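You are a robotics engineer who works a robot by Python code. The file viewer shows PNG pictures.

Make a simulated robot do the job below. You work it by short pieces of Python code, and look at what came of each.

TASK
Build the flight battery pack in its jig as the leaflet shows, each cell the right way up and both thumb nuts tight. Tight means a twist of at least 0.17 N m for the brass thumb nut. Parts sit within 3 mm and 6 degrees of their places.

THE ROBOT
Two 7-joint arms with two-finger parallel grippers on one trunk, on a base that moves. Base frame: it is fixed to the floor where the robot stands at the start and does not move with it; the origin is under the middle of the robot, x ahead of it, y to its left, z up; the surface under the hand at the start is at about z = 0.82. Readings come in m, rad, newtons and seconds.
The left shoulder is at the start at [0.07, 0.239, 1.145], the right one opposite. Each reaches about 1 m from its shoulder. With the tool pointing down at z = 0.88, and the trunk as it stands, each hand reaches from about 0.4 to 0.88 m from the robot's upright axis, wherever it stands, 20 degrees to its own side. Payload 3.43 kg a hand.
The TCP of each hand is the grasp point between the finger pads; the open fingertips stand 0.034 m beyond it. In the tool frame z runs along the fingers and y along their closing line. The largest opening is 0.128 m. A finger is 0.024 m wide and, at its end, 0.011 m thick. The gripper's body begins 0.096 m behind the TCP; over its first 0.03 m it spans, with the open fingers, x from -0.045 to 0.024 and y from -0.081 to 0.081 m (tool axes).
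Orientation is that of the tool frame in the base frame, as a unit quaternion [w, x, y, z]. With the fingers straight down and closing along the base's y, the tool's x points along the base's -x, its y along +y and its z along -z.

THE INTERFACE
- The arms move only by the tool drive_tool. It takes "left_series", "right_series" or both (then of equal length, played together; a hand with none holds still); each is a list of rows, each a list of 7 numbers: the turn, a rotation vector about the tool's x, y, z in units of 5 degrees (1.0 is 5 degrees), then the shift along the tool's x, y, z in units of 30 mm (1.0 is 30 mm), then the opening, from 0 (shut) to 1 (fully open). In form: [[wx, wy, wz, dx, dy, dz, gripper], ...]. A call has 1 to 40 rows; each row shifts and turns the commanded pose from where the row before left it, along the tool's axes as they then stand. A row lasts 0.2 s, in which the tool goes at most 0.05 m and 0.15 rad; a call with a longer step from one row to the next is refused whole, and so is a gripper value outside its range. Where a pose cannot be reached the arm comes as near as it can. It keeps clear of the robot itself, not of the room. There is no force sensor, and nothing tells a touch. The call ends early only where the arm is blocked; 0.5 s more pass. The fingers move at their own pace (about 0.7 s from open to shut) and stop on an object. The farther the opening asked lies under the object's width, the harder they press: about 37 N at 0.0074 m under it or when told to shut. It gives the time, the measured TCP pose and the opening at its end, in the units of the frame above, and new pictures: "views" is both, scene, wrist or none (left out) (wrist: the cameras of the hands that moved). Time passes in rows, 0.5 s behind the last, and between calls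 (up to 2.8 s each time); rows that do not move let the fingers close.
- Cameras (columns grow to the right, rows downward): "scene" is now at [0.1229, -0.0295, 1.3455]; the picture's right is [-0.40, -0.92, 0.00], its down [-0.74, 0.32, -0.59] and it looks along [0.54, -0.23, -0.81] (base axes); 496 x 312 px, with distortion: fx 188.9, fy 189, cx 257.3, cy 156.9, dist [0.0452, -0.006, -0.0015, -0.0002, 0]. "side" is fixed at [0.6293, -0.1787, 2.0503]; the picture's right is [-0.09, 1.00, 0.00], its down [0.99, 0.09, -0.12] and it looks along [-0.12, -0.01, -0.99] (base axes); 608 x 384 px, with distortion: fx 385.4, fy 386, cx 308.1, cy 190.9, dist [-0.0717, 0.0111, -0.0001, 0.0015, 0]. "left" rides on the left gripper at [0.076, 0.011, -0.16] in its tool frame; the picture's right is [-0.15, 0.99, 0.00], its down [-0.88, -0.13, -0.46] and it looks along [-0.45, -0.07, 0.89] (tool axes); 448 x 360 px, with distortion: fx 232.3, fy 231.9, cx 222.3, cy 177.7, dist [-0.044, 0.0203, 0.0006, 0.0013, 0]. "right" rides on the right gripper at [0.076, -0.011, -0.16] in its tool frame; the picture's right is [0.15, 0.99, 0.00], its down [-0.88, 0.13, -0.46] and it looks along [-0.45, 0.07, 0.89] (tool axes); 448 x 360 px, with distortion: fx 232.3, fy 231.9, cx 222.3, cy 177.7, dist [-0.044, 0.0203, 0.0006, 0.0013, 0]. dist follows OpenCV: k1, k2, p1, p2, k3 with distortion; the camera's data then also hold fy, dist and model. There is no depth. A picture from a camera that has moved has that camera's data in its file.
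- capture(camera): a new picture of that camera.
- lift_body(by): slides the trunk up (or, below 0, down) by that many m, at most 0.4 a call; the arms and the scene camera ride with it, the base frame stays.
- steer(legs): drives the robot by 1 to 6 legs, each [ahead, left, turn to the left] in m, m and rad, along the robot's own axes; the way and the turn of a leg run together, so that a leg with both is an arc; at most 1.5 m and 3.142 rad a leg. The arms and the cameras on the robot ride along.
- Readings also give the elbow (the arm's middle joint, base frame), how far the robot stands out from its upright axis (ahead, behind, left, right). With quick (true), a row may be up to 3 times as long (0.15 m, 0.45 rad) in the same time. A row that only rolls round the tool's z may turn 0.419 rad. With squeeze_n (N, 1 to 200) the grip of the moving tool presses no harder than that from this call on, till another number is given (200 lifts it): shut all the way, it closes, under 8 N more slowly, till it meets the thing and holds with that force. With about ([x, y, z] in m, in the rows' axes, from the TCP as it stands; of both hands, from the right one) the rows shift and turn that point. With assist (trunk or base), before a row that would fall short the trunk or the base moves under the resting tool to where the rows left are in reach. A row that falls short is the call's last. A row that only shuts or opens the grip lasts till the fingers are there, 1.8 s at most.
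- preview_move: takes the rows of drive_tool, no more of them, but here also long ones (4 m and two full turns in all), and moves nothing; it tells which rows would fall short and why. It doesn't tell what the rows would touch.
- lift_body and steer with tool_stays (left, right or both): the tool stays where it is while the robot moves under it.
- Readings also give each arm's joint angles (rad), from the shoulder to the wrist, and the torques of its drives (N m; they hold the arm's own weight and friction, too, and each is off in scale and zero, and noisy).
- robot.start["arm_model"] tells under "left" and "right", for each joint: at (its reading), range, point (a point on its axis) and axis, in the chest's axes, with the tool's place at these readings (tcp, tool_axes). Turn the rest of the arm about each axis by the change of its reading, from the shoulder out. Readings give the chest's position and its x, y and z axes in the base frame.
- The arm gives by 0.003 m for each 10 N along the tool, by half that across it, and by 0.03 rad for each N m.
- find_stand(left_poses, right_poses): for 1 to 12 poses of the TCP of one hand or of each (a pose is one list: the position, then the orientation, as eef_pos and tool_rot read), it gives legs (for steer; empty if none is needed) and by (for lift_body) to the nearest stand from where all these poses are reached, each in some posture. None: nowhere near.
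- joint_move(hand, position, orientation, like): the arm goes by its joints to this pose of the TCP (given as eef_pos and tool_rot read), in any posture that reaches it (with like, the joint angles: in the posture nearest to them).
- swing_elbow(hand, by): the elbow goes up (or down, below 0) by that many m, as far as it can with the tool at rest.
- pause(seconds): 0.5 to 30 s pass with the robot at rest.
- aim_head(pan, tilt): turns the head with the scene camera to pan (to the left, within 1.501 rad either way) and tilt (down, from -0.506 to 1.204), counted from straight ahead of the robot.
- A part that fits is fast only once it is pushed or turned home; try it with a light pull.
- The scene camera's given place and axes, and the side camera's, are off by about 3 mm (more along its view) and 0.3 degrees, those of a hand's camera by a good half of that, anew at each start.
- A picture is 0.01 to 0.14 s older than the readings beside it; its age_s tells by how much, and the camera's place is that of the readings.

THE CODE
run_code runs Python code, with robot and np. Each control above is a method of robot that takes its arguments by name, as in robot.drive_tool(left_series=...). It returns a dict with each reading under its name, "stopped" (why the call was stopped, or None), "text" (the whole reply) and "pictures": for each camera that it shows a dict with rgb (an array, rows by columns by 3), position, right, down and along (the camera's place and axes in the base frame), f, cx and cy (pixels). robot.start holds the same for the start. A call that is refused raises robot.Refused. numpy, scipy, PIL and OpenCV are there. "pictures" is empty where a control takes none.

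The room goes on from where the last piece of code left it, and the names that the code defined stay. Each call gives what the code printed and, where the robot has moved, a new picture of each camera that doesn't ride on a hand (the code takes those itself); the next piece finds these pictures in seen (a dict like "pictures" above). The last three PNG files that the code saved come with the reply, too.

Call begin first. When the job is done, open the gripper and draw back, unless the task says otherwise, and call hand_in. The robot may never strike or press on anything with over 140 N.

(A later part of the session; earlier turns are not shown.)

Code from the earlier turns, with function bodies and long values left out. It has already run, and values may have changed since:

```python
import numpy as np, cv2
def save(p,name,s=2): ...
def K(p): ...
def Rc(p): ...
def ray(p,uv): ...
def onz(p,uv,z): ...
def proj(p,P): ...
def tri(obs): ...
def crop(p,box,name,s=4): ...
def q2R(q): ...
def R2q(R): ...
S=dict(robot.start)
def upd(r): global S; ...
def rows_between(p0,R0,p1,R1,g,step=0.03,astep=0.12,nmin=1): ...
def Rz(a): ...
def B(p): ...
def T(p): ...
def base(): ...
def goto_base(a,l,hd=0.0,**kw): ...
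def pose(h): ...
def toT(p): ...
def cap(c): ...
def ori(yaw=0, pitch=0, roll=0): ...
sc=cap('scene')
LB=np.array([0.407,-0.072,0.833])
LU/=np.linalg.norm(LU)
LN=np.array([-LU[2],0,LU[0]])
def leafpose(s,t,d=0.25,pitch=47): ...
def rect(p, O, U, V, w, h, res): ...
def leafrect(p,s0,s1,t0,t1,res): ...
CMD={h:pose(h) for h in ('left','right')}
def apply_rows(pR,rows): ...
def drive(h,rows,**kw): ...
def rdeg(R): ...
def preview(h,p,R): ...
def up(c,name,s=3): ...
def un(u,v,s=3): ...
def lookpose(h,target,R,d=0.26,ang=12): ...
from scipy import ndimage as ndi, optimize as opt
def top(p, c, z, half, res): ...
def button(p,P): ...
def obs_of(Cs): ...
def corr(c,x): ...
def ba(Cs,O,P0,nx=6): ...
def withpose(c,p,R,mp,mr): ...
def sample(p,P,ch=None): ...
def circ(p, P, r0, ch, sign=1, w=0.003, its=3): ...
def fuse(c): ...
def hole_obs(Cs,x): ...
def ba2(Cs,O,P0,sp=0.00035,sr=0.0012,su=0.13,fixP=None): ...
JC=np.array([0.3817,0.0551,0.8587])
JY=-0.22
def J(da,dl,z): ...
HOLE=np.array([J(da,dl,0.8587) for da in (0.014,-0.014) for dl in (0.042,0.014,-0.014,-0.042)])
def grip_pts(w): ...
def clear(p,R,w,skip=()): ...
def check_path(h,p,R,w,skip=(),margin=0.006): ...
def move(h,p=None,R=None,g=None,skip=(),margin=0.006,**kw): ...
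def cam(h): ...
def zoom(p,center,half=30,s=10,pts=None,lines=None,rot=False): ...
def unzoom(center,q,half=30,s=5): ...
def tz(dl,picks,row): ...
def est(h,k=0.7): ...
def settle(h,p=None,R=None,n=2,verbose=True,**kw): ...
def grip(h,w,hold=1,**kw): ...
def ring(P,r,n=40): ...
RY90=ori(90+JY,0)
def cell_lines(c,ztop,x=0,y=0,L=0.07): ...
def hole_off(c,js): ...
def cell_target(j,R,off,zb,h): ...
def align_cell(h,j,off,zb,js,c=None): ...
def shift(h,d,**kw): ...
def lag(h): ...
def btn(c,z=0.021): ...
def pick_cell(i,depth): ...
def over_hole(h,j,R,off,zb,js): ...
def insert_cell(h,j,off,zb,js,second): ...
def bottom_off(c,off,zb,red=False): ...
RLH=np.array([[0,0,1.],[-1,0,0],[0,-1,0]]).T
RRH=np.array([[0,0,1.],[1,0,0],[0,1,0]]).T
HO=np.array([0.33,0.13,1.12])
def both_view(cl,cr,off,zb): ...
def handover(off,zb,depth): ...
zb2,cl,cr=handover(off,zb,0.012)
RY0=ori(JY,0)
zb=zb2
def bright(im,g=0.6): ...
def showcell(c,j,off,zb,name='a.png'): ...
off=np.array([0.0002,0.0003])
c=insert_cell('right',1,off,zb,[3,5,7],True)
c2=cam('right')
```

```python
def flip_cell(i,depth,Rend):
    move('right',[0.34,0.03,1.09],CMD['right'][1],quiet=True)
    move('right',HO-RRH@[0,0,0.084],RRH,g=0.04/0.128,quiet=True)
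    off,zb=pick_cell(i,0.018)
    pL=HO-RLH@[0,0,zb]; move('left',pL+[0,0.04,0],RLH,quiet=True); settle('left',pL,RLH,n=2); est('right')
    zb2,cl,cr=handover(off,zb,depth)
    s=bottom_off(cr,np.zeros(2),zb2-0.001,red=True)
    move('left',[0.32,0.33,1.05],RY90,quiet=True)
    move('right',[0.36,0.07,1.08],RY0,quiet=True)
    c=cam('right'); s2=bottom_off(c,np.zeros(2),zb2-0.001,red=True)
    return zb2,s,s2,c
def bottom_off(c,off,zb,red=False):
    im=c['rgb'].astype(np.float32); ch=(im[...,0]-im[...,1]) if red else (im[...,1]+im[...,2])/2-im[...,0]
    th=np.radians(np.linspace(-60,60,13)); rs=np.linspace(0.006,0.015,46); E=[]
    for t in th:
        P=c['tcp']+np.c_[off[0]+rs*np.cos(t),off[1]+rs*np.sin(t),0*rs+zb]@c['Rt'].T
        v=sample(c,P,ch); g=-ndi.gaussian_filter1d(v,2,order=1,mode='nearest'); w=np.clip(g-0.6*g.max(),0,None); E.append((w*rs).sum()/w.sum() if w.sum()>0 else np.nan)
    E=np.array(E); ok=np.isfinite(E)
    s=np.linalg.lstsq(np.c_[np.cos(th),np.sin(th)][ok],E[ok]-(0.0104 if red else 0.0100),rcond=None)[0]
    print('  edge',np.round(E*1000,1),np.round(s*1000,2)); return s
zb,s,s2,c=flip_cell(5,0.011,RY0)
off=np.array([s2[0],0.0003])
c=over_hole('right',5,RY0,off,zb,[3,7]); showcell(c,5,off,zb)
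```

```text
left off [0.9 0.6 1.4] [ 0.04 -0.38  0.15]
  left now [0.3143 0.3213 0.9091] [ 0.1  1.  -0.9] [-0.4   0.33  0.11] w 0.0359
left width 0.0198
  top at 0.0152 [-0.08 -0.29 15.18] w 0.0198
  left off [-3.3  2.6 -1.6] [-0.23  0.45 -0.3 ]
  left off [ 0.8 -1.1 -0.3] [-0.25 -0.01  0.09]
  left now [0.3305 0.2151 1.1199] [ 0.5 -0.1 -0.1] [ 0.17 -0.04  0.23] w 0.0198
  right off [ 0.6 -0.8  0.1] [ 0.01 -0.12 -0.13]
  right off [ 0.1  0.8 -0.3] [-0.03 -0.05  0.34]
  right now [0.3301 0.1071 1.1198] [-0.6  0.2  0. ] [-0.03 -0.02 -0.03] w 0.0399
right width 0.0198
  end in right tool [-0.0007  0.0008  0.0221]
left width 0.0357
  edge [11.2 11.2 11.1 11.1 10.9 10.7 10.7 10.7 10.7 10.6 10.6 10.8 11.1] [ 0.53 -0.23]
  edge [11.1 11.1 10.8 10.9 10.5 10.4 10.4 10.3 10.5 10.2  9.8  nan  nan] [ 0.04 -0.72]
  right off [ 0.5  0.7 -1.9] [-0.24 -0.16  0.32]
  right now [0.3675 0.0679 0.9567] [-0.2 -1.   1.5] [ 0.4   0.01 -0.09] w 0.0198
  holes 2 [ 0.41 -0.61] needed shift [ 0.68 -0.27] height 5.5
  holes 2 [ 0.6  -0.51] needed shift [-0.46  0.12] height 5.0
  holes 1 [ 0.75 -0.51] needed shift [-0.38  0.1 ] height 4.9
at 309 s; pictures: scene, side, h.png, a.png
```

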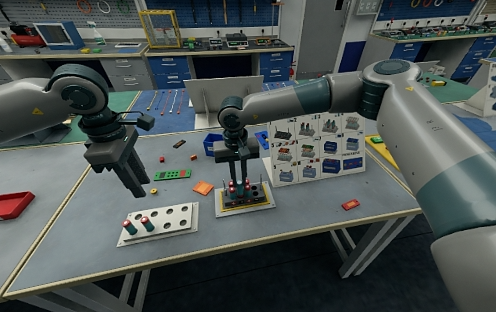

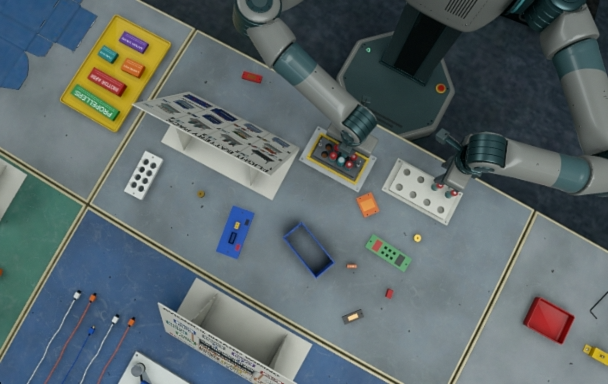

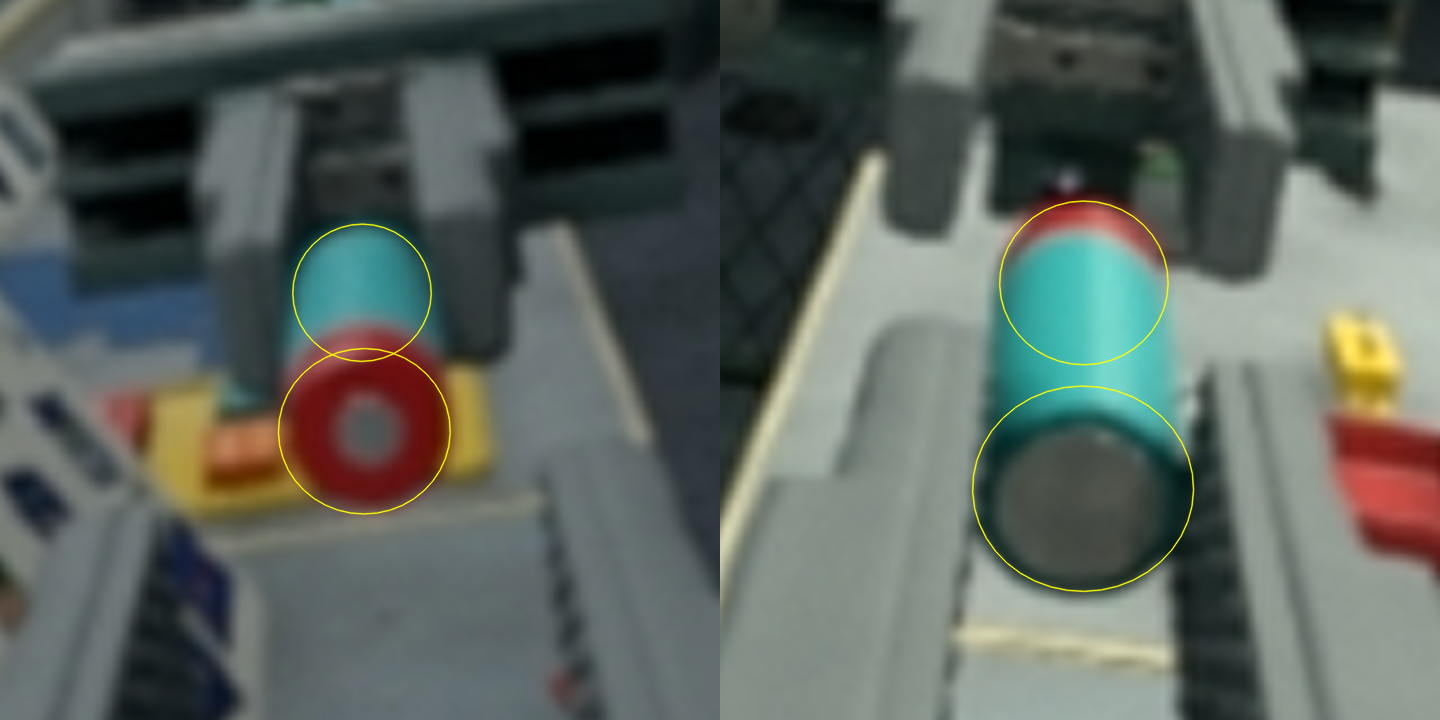

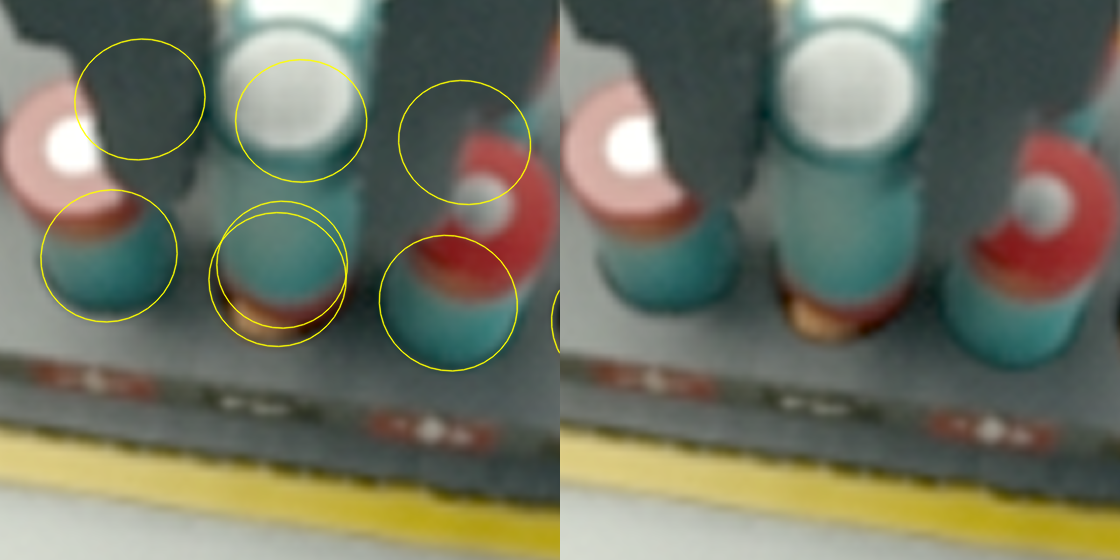

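```python
off=np.array([0.0,-0.0002])
c=insert_cell('right',5,off,zb,[3,7],True)
move('right',CMD['right'][0]+[0,0,0.02]); c2=cam('right')
save(np.hstack([zoom(q,proj(q,HOLE[1]+[0,0,0.03]),50,6,pts=[H*[1,1,0]+[0,0,0.906] for H in HOLE],rot=True) for q in (c,c2)]),'b.png',1)
zb,s,s2,c=flip_cell(6,0.013,RY0)
print(S['text'])
```

```text
holes 0 [0. 0.] needed shift [-0.1   0.28] height 5.1
  holes 1 [ 0.49 -0.27] needed shift [ 0.54 -0.34] height 3.7
  lag mm [-0.7 -0.5  1.6] [ 0.39 -0.01 -0.09] z 0.9468 w 0.0198
  lag mm [ 0.3 -0.1  1.7] [ 0.32  0.05 -0.06] z 0.9432 w 0.0198
right width 0.0269
right at [0.3672 0.0666 0.993 ] err mm [-0.6 -2.2  1.5] deg [ 0.2   0.16 -0.13] w 0.0269
  left off [0.  0.4 1. ] [ 0.19 -0.15 -0.02]
  left now [0.3154 0.371  0.9101] [1.  0.6 0.1] [-0.28  0.4  -0.06] w 0.0357
left width 0.0199
  top at 0.0159 [-0.43 -0.25 15.86] w 0.0199
  left off [0.5 0.9 0.3] [-0.42  0.14  0.01]
  left off [ 0.7 -0.4  0.9] [0.11 0.05 0.09]
  left now [0.3306 0.2155 1.1208] [ 0.6 -0.4  0.8] [0.19 0.07 0.1 ] w 0.0199
  right off [ 0.1 -1.  -1. ] [-0.03  0.14 -0.12]
  right off [ 0.2 -0.6  0.4] [0.36 0.06 0.35]
  right now [0.331  0.1081 1.1204] [ 0.4 -0.7  0.4] [ 0.03 -0.19 -0.09] w 0.0399
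right width 0.0196
  end in right tool [-0.0005 -0.0004  0.0205]
left width 0.0359
  edge [11.3 11.4 11.5 11.6 11.4 11.4 11.4 11.4 11.3 11.3 11.5 11.7 12.1] [1.26 0.18]
  edge [11.  11.  10.7 10.7 10.6 10.7 10.  10.6 10.7 11.   nan  nan  nan] [ 0.26 -0.27]
clock: 351.8
left_eef_pos: [0.429, 0.1722, 1.0503]
left_tool_rot: [0.0, -0.544, 0.839, -0.001]
left_gripper_width: 0.0359
left_joint angles: [1.604, 0.798, -1.36, 2.023, -1.452, 1.77, -0.33]
left_joint torques: [23.8, -0.45, 7.21, 1.55, -0.39, -0.3, 0.33]
left_elbow: [0.4195, 0.505, 1.2156]
right_eef_pos: [0.358, -0.0824, 1.0789]
right_tool_rot: [0.001, 0.209, 0.978, 0.0]
right_gripper_width: 0.0196
right_joint angles: [1.934, 0.349, -1.752, 1.726, -1.248, 1.47, -1.813]
right_joint torques: [25.25, -0.44, 8.76, -3.02, 0.1, 0.14, 0.03]
right_elbow: [0.1198, -0.3258, 1.3427]
right joints allow a turn about the tool's z of: [5.236, -1.222]
trunk travel left (down, up): [-0.677, 0.263]
robot x, y, heading: [-0.1502, 0.1845, -0.424]
stands out: [0.622, 0.299, 0.6, 0.424]
chest position: [-0.1463, 0.187, 1.2012]
chest axes: [[0.9115, -0.4112, -0.0043], [0.4112, 0.9115, -0.0008], [0.0043, -0.0011, 1.0]]
head pan, tilt: [-0.199, 0.698]
at 352 s; pictures: scene, side, a.png, b.png, h.png
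```

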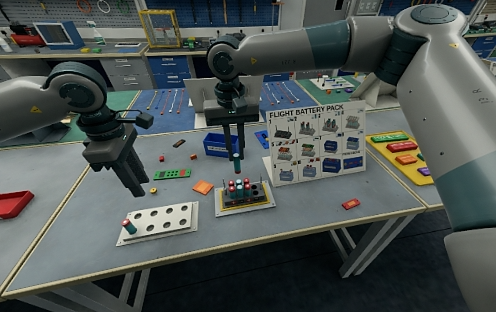

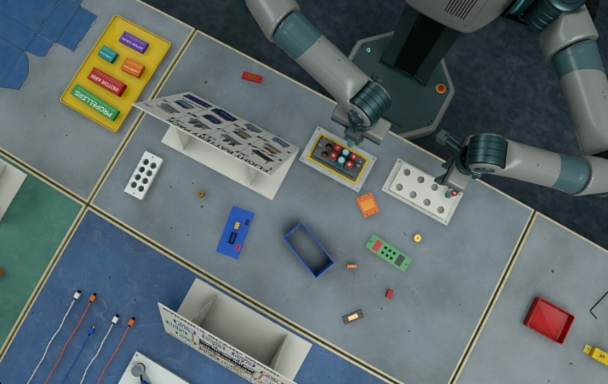

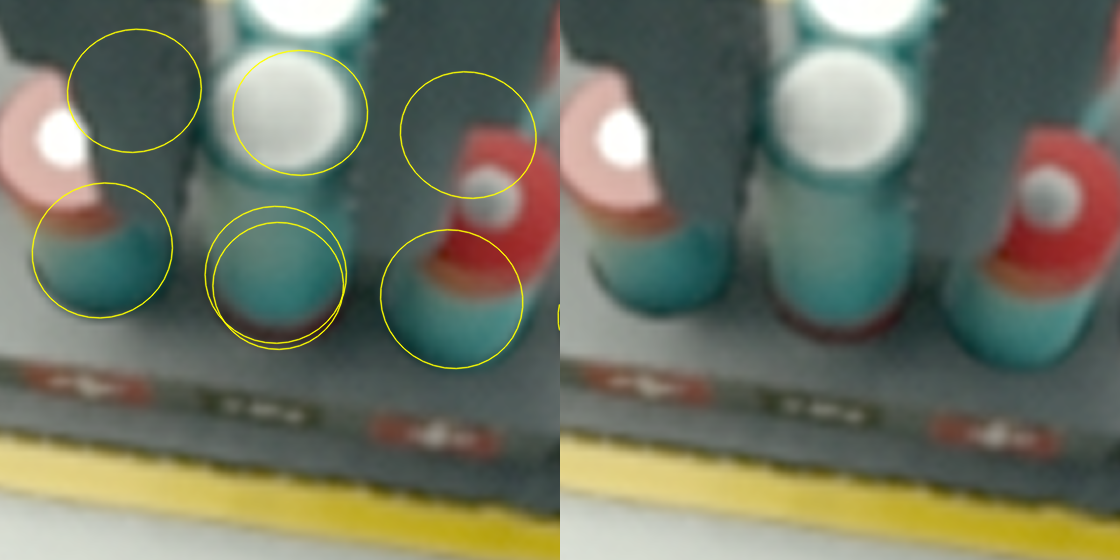

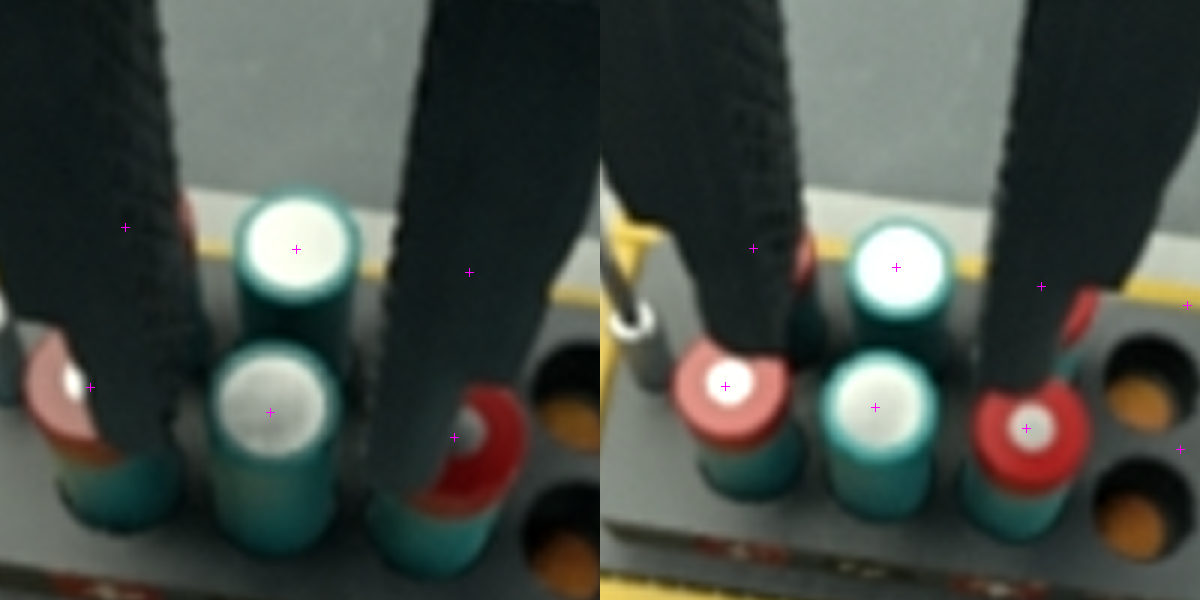

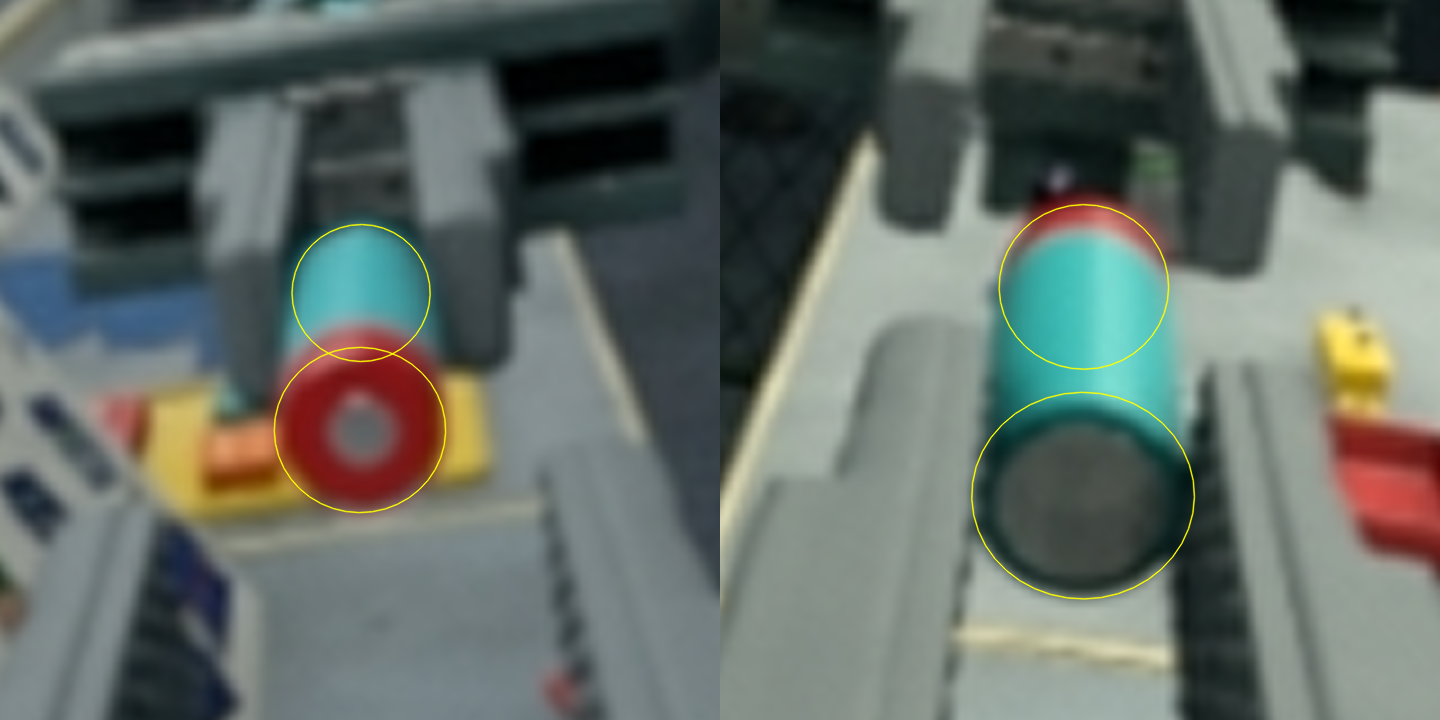

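```python
JC=JC+[0.0005,-0.0007,0]; HOLE=np.array([J(da,dl,0.8587) for da in (0.014,-0.014) for dl in (0.042,0.014,-0.014,-0.042)])
def yaw_to(h,y0,y1,p=None):
    n=int(np.ceil(abs(y1-y0)/100))
    for y in np.linspace(y0,y1,n+1)[1:]: move(h,p,ori(y,0),quiet=True,astep=0.14)
yaw_to('right',JY,-270+JY,[0.37,0.04,1.08])
c=cam('right'); s3=bottom_off(c,np.zeros(2),zb-0.001,red=True)
off=np.array([0.0004,0.0])
c=over_hole('right',3,RY90,off,zb,[7]); showcell(c,3,off,zb); print(S['right_joint angles'])
```

```text
edge [11.6 11.4 11.1 10.7 10.5 14.4 14.3 14.7 10.5 11.1 11.3 11.5 11.9] [1.96 0.2 ]
  right off [-0.6 -0.   0.9] [-0.    0.03  0.12]
  right now [0.3967 0.0133 0.9534] [ 0.6  0.6 -0.1] [-0.11  0.06  0.03] w 0.0196
  holes 0 [0. 0.] needed shift [-0.55 -0.42] height 3.9
  holes 1 [-0.15  0.99] needed shift [-0.18  0.9 ] height 3.1
  holes 1 [-0.18  0.16] needed shift [0.53 0.51] height 3.4
[2.061, 0.271, -2.342, 1.709, -1.093, 0.946, 2.662]
at 368 s; pictures: scene, side, a.png
```

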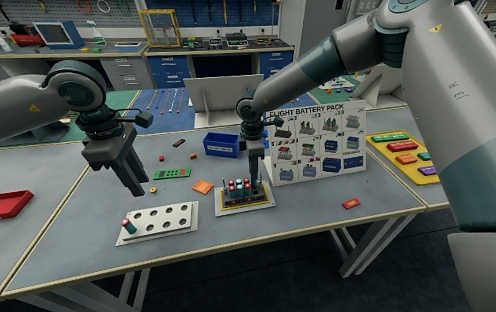

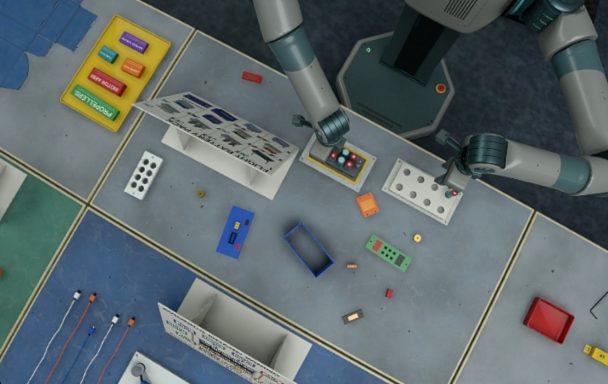

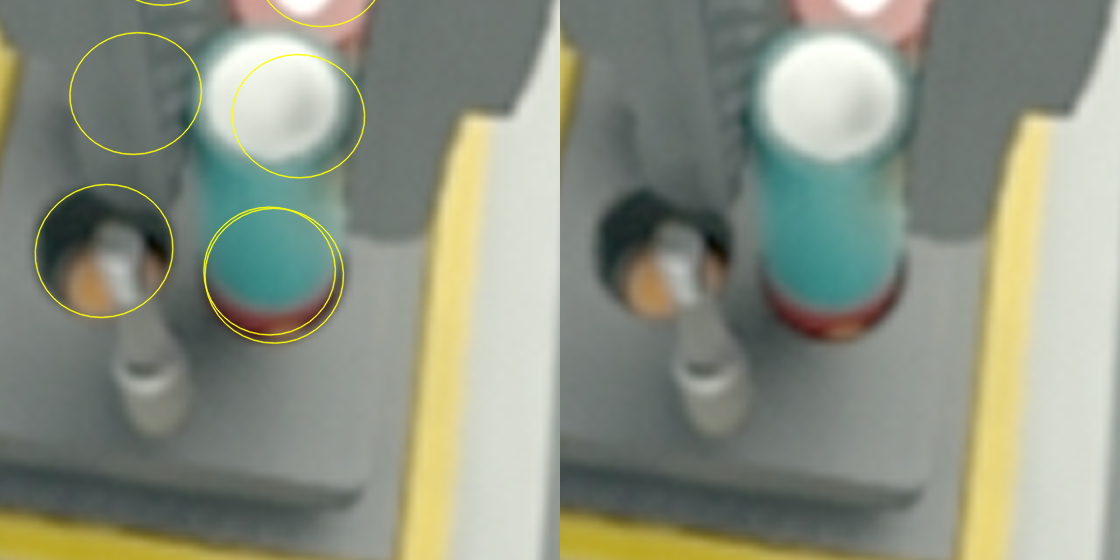

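```python
c=insert_cell('right',3,off,zb,[7],False)
move('right',CMD['right'][0]+[0,0,0.03],skip=('studR',)); c2=cam('right')
save(np.hstack([zoom(q,proj(q,HOLE[3]+[0,0,0.03]),50,6,pts=[H*[1,1,0]+[0,0,0.906] for H in HOLE],rot=True) for q in (c,c2)]),'b.png',1)
move('right',CMD['right'][0]+[0,0,0.05],quiet=True)
yaw_to('right',-270+JY,-90,[0.35,0.03,1.08])
zb,s,s2,c=flip_cell(7,0.011,RY0)
```

```text
holes 0 [0. 0.] needed shift [-0.55 -0.75] height 2.9
  holes 1 [-0.6  0.7] needed shift [ 0.63 -0.69] height 1.4
  lag mm [ 0.1  0.8 -0.1] [0.03 0.06 0.13] z 0.9434 w 0.0196
  lag mm [-0.7  0.8  3.1] [ 0.02 -0.01  0.15] z 0.9279 w 0.0196
right width 0.0269
right at [0.3961 0.0136 0.9854] err mm [ 0.3  0.8 -0.9] deg [-0.03  0.16  0.14] w 0.0269
  left off [1.2 0.3 0.2] [ 0.12 -0.04  0.12]
  left now [0.3139 0.4207 0.9104] [-0.7  0.3  0.4] [ 0.09 -0.    0.16] w 0.0359
left width 0.0198
  top at 0.0162 [-0.65 -0.15 16.21] w 0.0198
  left off [-1.2  0.1  1.3] [-0.22  0.33 -0.35]
  left off [-0.8  0.8  1. ] [-0.21 -0.03  0.12]
  left now [0.3312 0.2161 1.1204] [ 1.2 -0.1  0.4] [ 0.22 -0.1   0.13] w 0.0198
  right off [-1.5 -0.3 -1.7] [-0.03 -0.03 -0.01]
  right off [0.4 0.2 0.9] [ 0.   -0.05  0.  ]
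  right now [0.331  0.1077 1.1199] [0.1 0.7 0.2] [ 0.   -0.1   0.05] w 0.0398
right width 0.0197
  end in right tool [-0.0005  0.0008  0.0227]
left width 0.0358
  edge [11.6 11.6 11.7 11.4 11.2 11.3 11.2 11.1 11.1 11.  11.2 11.3 11.8] [ 1.09 -0.12]
  edge [11.  11.  12.4 11.1 12.1 10.4 14.7 10.4 10.2 10.3  nan  nan  nan] [ 1.   -0.76]
at 417 s; pictures: scene, side, a.png, b.png, h.png
```

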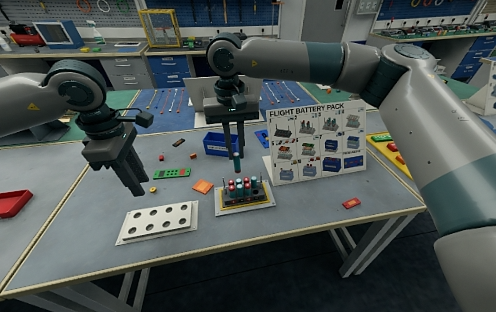

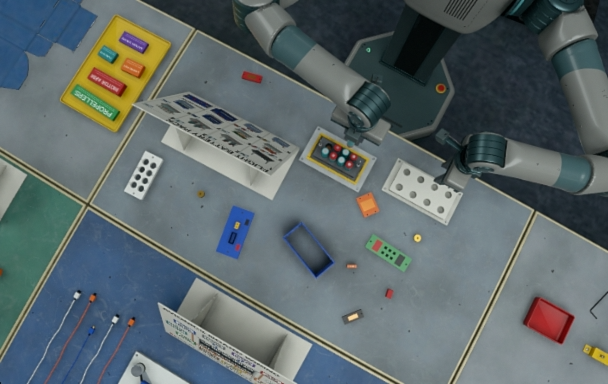

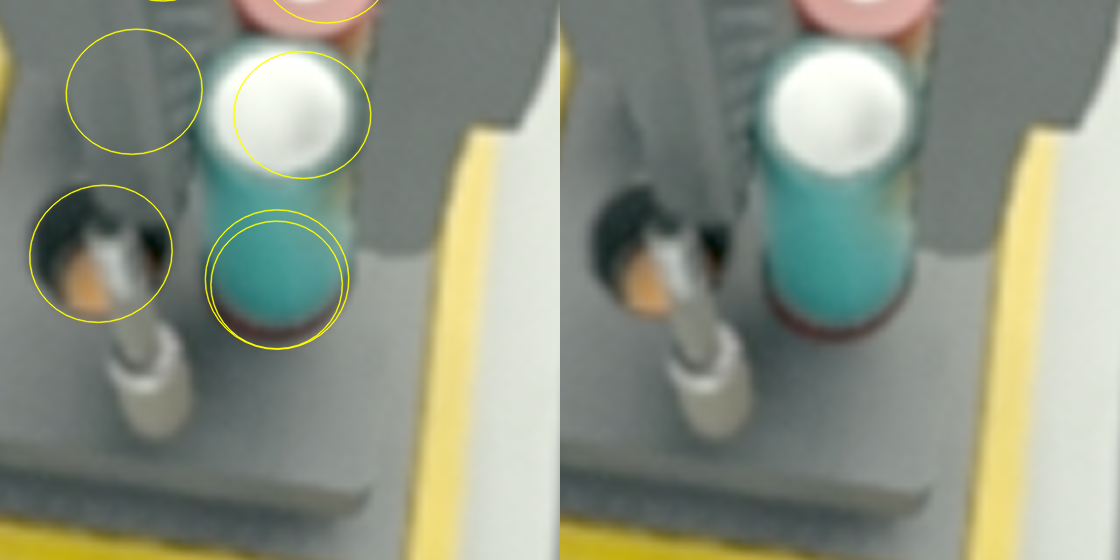

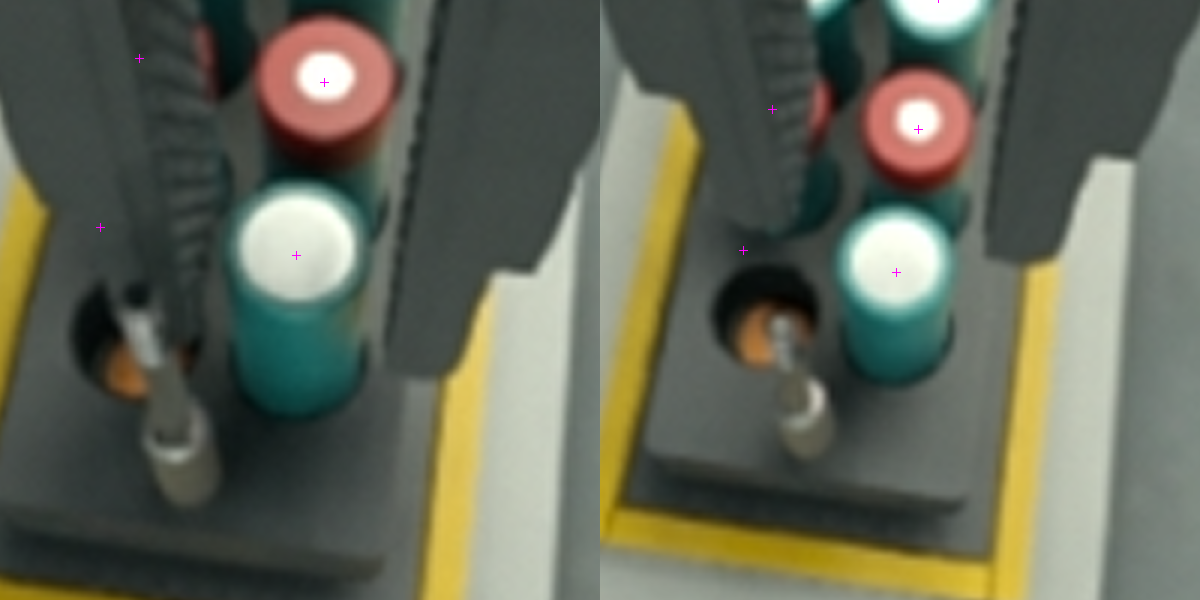

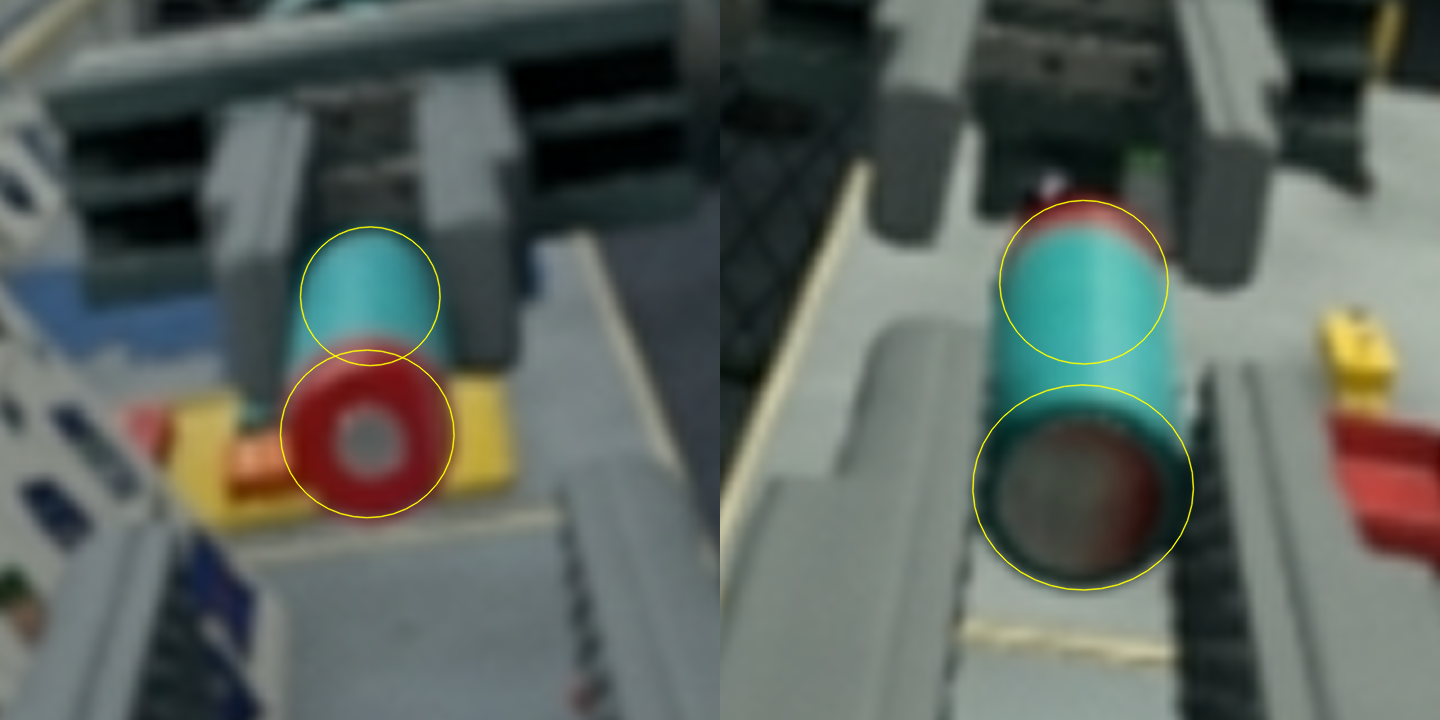

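```python
yaw_to('right',JY,-270+JY,[0.37,0.04,1.08])
off=np.array([0.0003,-0.0001])
HOLE[7]+=[-0.0003,0.0006,0]
c=over_hole('right',7,RY90,off,zb,[]); c=cam('right'); showcell(c,7,off,zb)
```

```text
right off [-0.5 -0.3 -0.2] [ 0.17  0.01 -0.1 ]
  right now [0.3671 0.013  0.9552] [-0.6 -0.3 -0.3] [ 0.18  0.02 -0.1 ] w 0.0197
  holes 0 [0. 0.] needed shift [0.6  0.04] height 3.7
  holes 0 [0. 0.] needed shift [-0.34  0.48] height 4.1
  holes 0 [0. 0.] needed shift [-0.65 -0.08] height 4.2
at 433 s; pictures: scene, side, a.png
```

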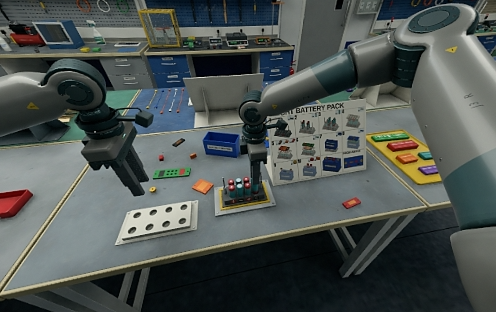

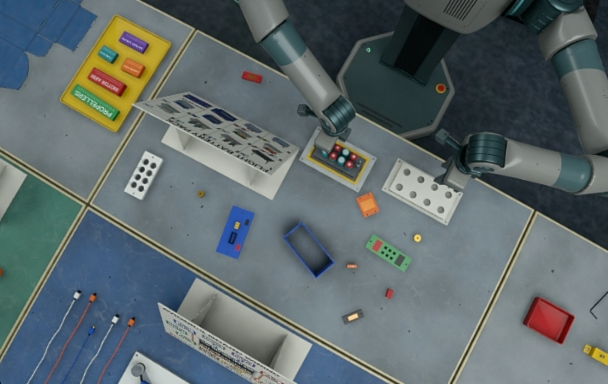

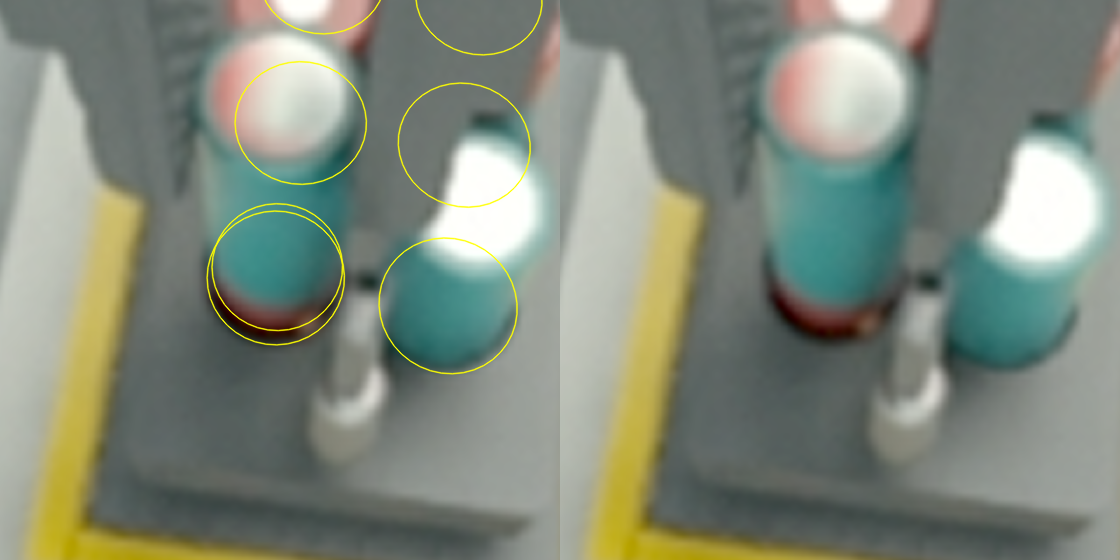

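```python
h='right'
shift(h,[0,0,HOLE[7][2]+zb-0.006-CMD[h][0][2]],step=0.002); c=lag(h); showcell(c,7,off,zb)
assert c['tcp'][2]-CMD[h][0][2]<0.0025
shift(h,[0,0,0.9415-CMD[h][0][2]],step=0.003); c=lag(h)
grip(h,0.027,hold=2); shift(h,[0,0,0.06],step=0.01)
grip(h,0.128)
HOLE=np.array([J(da,dl,0.8587) for da in (0.014,-0.014) for dl in (0.042,0.014,-0.014,-0.042)])
views=[]
for yaw,pit,d in [(-270,0,0.24),(-180,0,0.25),(-90,0,0.25),(0,-10,0.26),(0,35,0.29)]:
    R=ori(yaw,pit); move(h,lookpose(h,J(0,0,0.915),R,d),R,hold=2,quiet=True); views.append(cam(h))
save(np.vstack([np.hstack([top(q,JC,0.906,(0.04,0.08),0.00025) for q in views[i:i+2]]) for i in (0,2)]),'b.png',1)
up(views[-1],'c.png')
```

```text
lag mm [0.5 0.4 1.2] [-0.12  0.   -0.17] z 0.9467 w 0.0197
  lag mm [-0.4  0.3  1.6] [-0.1  -0.21 -0.11] z 0.9431 w 0.0197
right width 0.0268
right width 0.1278
at 453 s; pictures: scene, side, a.png, b.png, c.png
```

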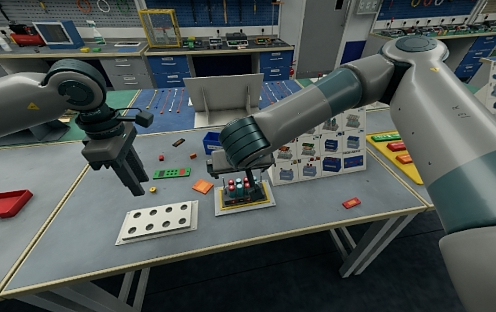

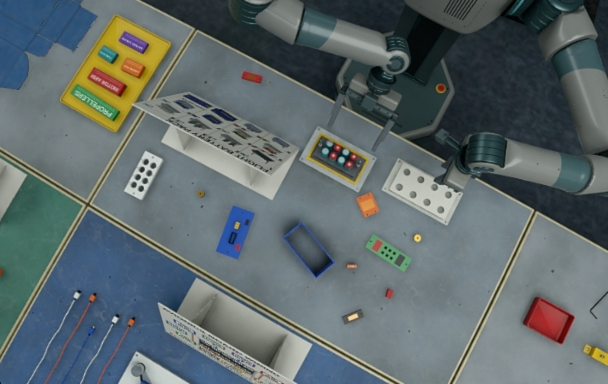

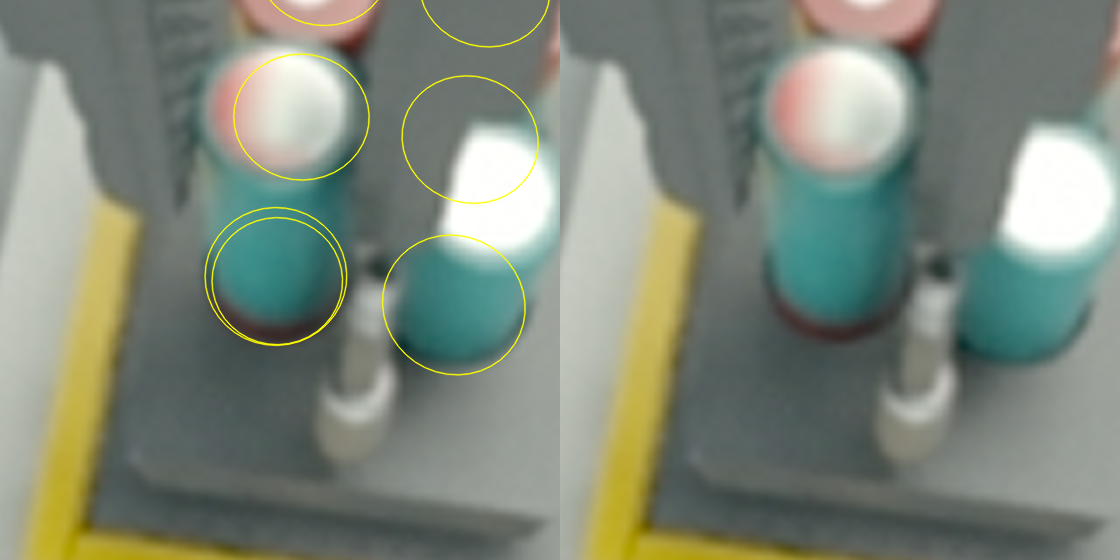

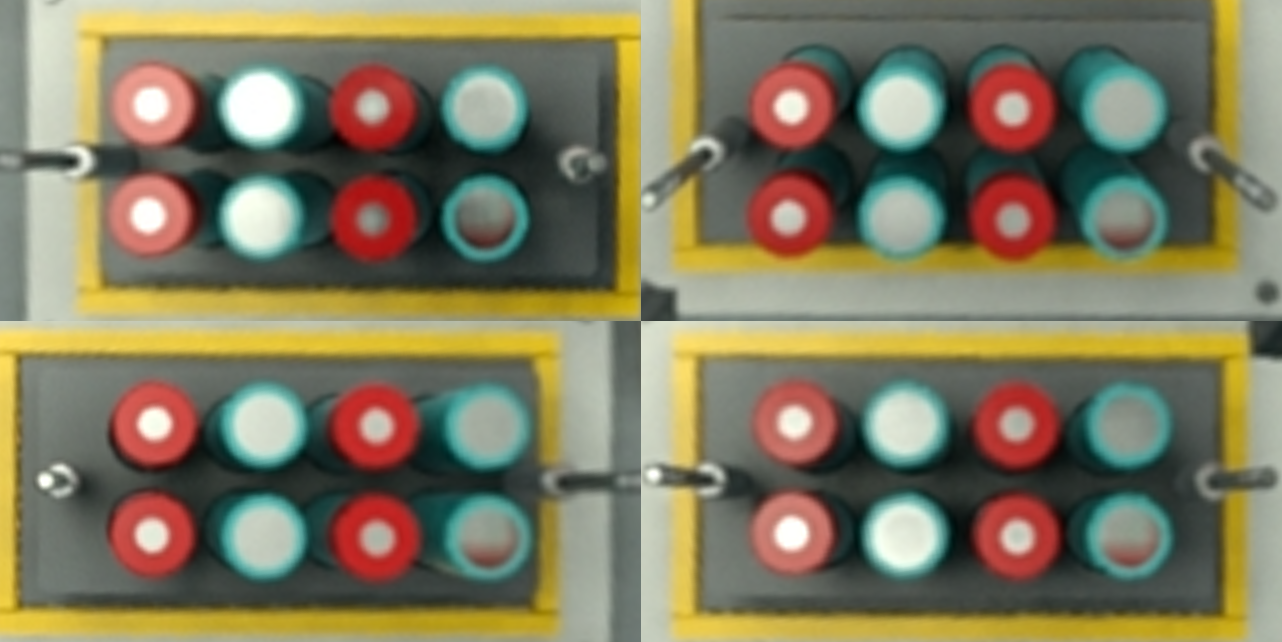

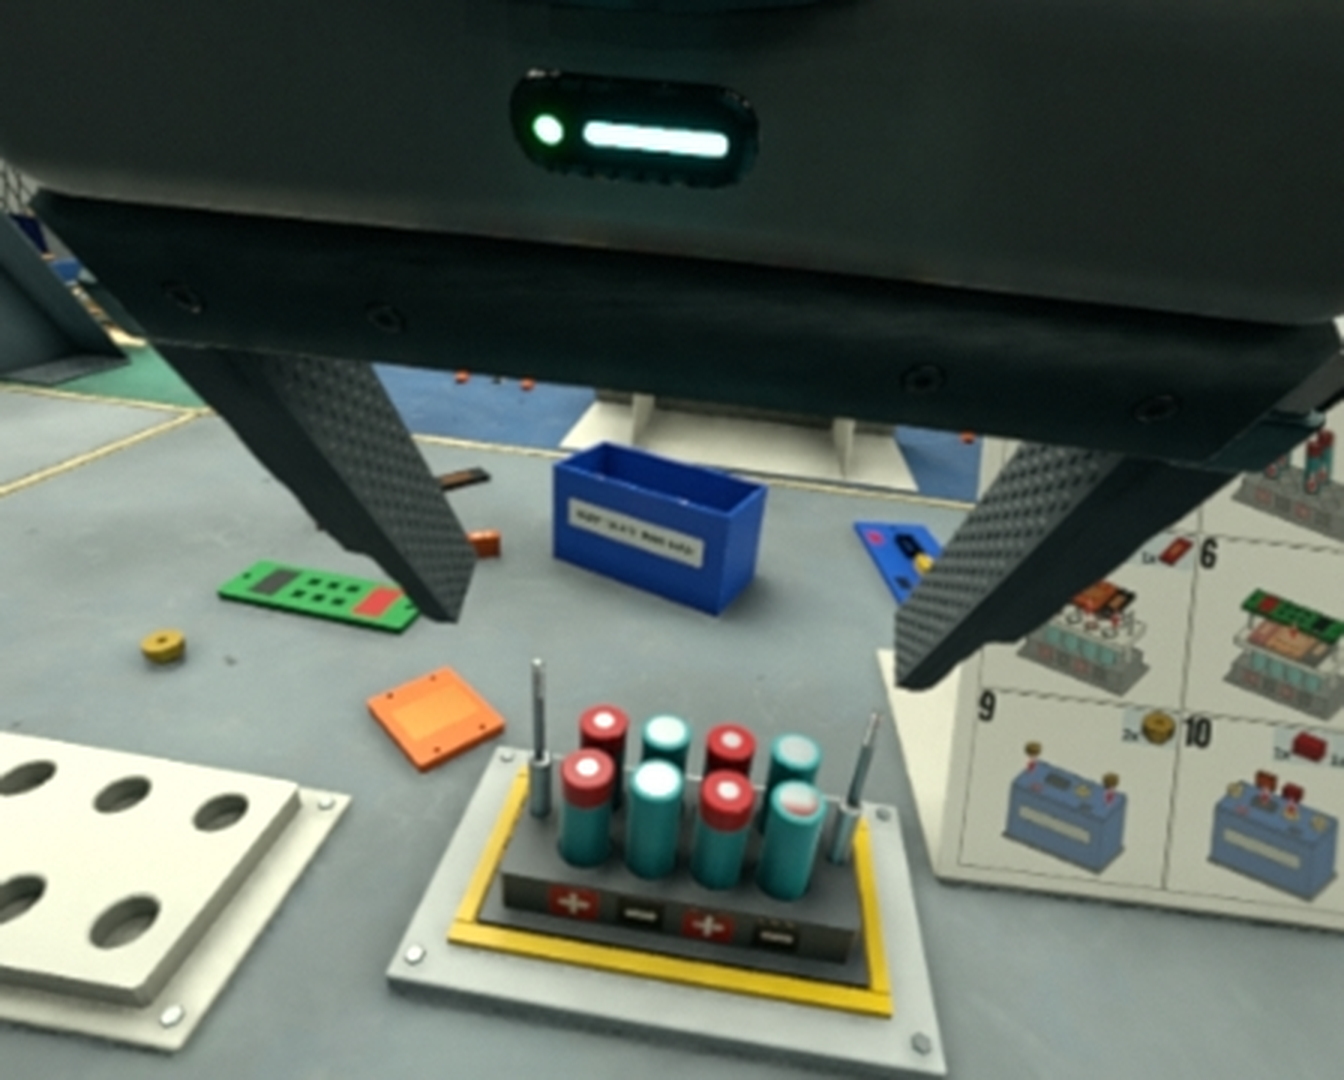

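```python
print(onz(sc,[(320,266),(332,262),(124,310)],0.0), onz(sc,[(345,207),(362,205),(20,275)],0.76))
move('right',[0.30,-0.15,1.12],ori(0,0))
h='left'; grip(h,0.0)
move(h,[HOLE[0][0],HOLE[0][1],1.0],RY90); settle(h,[HOLE[0][0],HOLE[0][1],0.95],RY90,skip=('studL',),n=1)
for j in [0,1,2,3,7,6,5,4]:
    move(h,[HOLE[j][0],HOLE[j][1],0.948],RY90,skip='all',quiet=True)
    shift(h,[0,0,-0.013],step=0.004); print(j,end=''); lag(h)
    shift(h,[0,0,0.013])
shift(h,[0,0,0.08]); move(h,[0.32,0.33,1.1],RY0)
```

```text
[[ 0.2622 -0.5693  0.    ]
 [ 0.2702 -0.6617  0.    ]
 [ 0.2807  0.6492  0.    ]] [[ 0.2178 -0.485   0.76  ]
 [ 0.2137 -0.557   0.76  ]
 [ 0.2006  0.5962  0.76  ]]
right at [ 0.2992 -0.1503  1.1212] err mm [-0.8 -0.3  1.2] deg [-0.05  0.22  0.1 ] w 0.1278
left width 0.0003
left at [0.3985 0.0967 0.9983] err mm [ 2.2  0.3 -1.7] deg [ 0.35 -0.09 -0.02] w 0.0003
  left off [ 2.   1.7 -0.7] [ 0.37 -0.08  0.02]
  left now [0.3972 0.0964 0.9494] [ 0.9  0.1 -0.6] [-0.06  0.08  0.1 ] w 0.0003
0  lag mm [ 0.5 -0.6  5.4] [-0.1  -0.05  0.08] z 0.9404 w 0.0003
1  lag mm [-0.2 -0.8  5.1] [-0.06 -0.24 -0.01] z 0.9401 w 0.0003
2  lag mm [ 0.1 -0.5  4.4] [-0.02 -0.08  0.13] z 0.9394 w 0.0003
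3  lag mm [ 0.6 -1.2  5.2] [-0.1  -0.01  0.08] z 0.9402 w 0.0003
7  lag mm [ 1.1 -0.8  4.8] [-0.09  0.01  0.12] z 0.9398 w 0.0003
6  lag mm [ 0.7 -0.8  4.6] [ 0.03 -0.17  0.11] z 0.9396 w 0.0003
5  lag mm [-0.4 -0.7  5.4] [-0.1   0.03  0.04] z 0.9404 w 0.0003
4  lag mm [ 0.5 -1.1  5.2] [-0.05 -0.07  0.04] z 0.9402 w 0.0003
left at [0.3201 0.3292 1.0985] err mm [ 0.1 -0.8 -1.5] deg [-0.16  0.2   0.09] w 0.0003
at 489 s; pictures: scene, side
```

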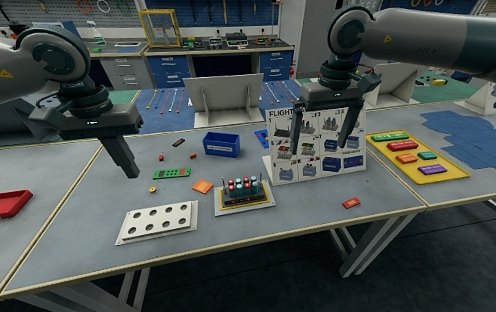

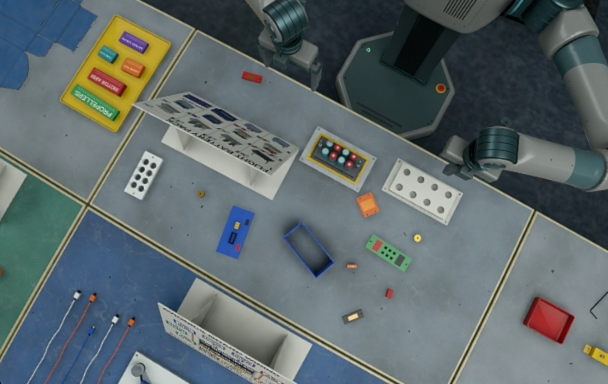

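```python
def resync():
    for h in ('left','right'):
        c=cam(h); CMD[h]=(c['tcp'].copy(),c['Rt'].copy())
def armclear(h):
    e=T(S[h+'_elbow']); p,R=pose(h); w=p-R@[0,0,0.236]
    ch=T(S['chest position']); ax=np.array(S['chest axes']); sh=ch+T(ax[0])*0.065+T(ax[1])*(0.24 if h=='left' else -0.24)
    P=np.r_[np.linspace(sh,e,20),np.linspace(e,w,20)]
    Q=P-LB; t=Q@LU; n=Q@LN; s=-Q[:,1]
    d=np.sqrt(np.maximum(np.maximum(-0.01-t,t-0.305),0)**2+n**2+np.maximum(np.maximum(-0.008-s,s-0.425),0)**2).min()
    print('  elbow',e,'wrist',w,'axis to leaflet',round(d,3)); return d
upd(robot.lift_body(by=0.10))
goto_base(-0.15,-0.20); goto_base(0.0,-0.20)
upd(robot.aim_head(pan=-0.2,tilt=0.75))
resync(); print(CMD['left'][0],CMD['right'][0]); armclear('right'); armclear('left')
sd=cap('side'); crop(sd,(110,130,270,280),'a.png',7)
print(onz(sd,[(145.5,151),(163,159.5),(141,199.5),(124,190.5)],0.832))
```

```text
base [-0.1498 -0.2037 -0.1215]
base [-0.0021 -0.1967 -0.4653]
[0.5314 0.0218 1.197 ] [ 0.5105 -0.4571  1.2211]
  elbow [ 0.3368 -0.7494  1.4174] wrist [ 0.5116 -0.4568  1.4572] axis to leaflet 0.358
  elbow [0.3866 0.3224 1.361 ] wrist [0.5326 0.0222 1.4327] axis to leaflet 0.345
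[[ 0.6616 -0.5089  0.832 ]
 [ 0.6574 -0.4424  0.832 ]
 [ 0.8039 -0.437   0.832 ]
 [ 0.8068 -0.5022  0.832 ]]
at 497 s; pictures: scene, side, a.png
```

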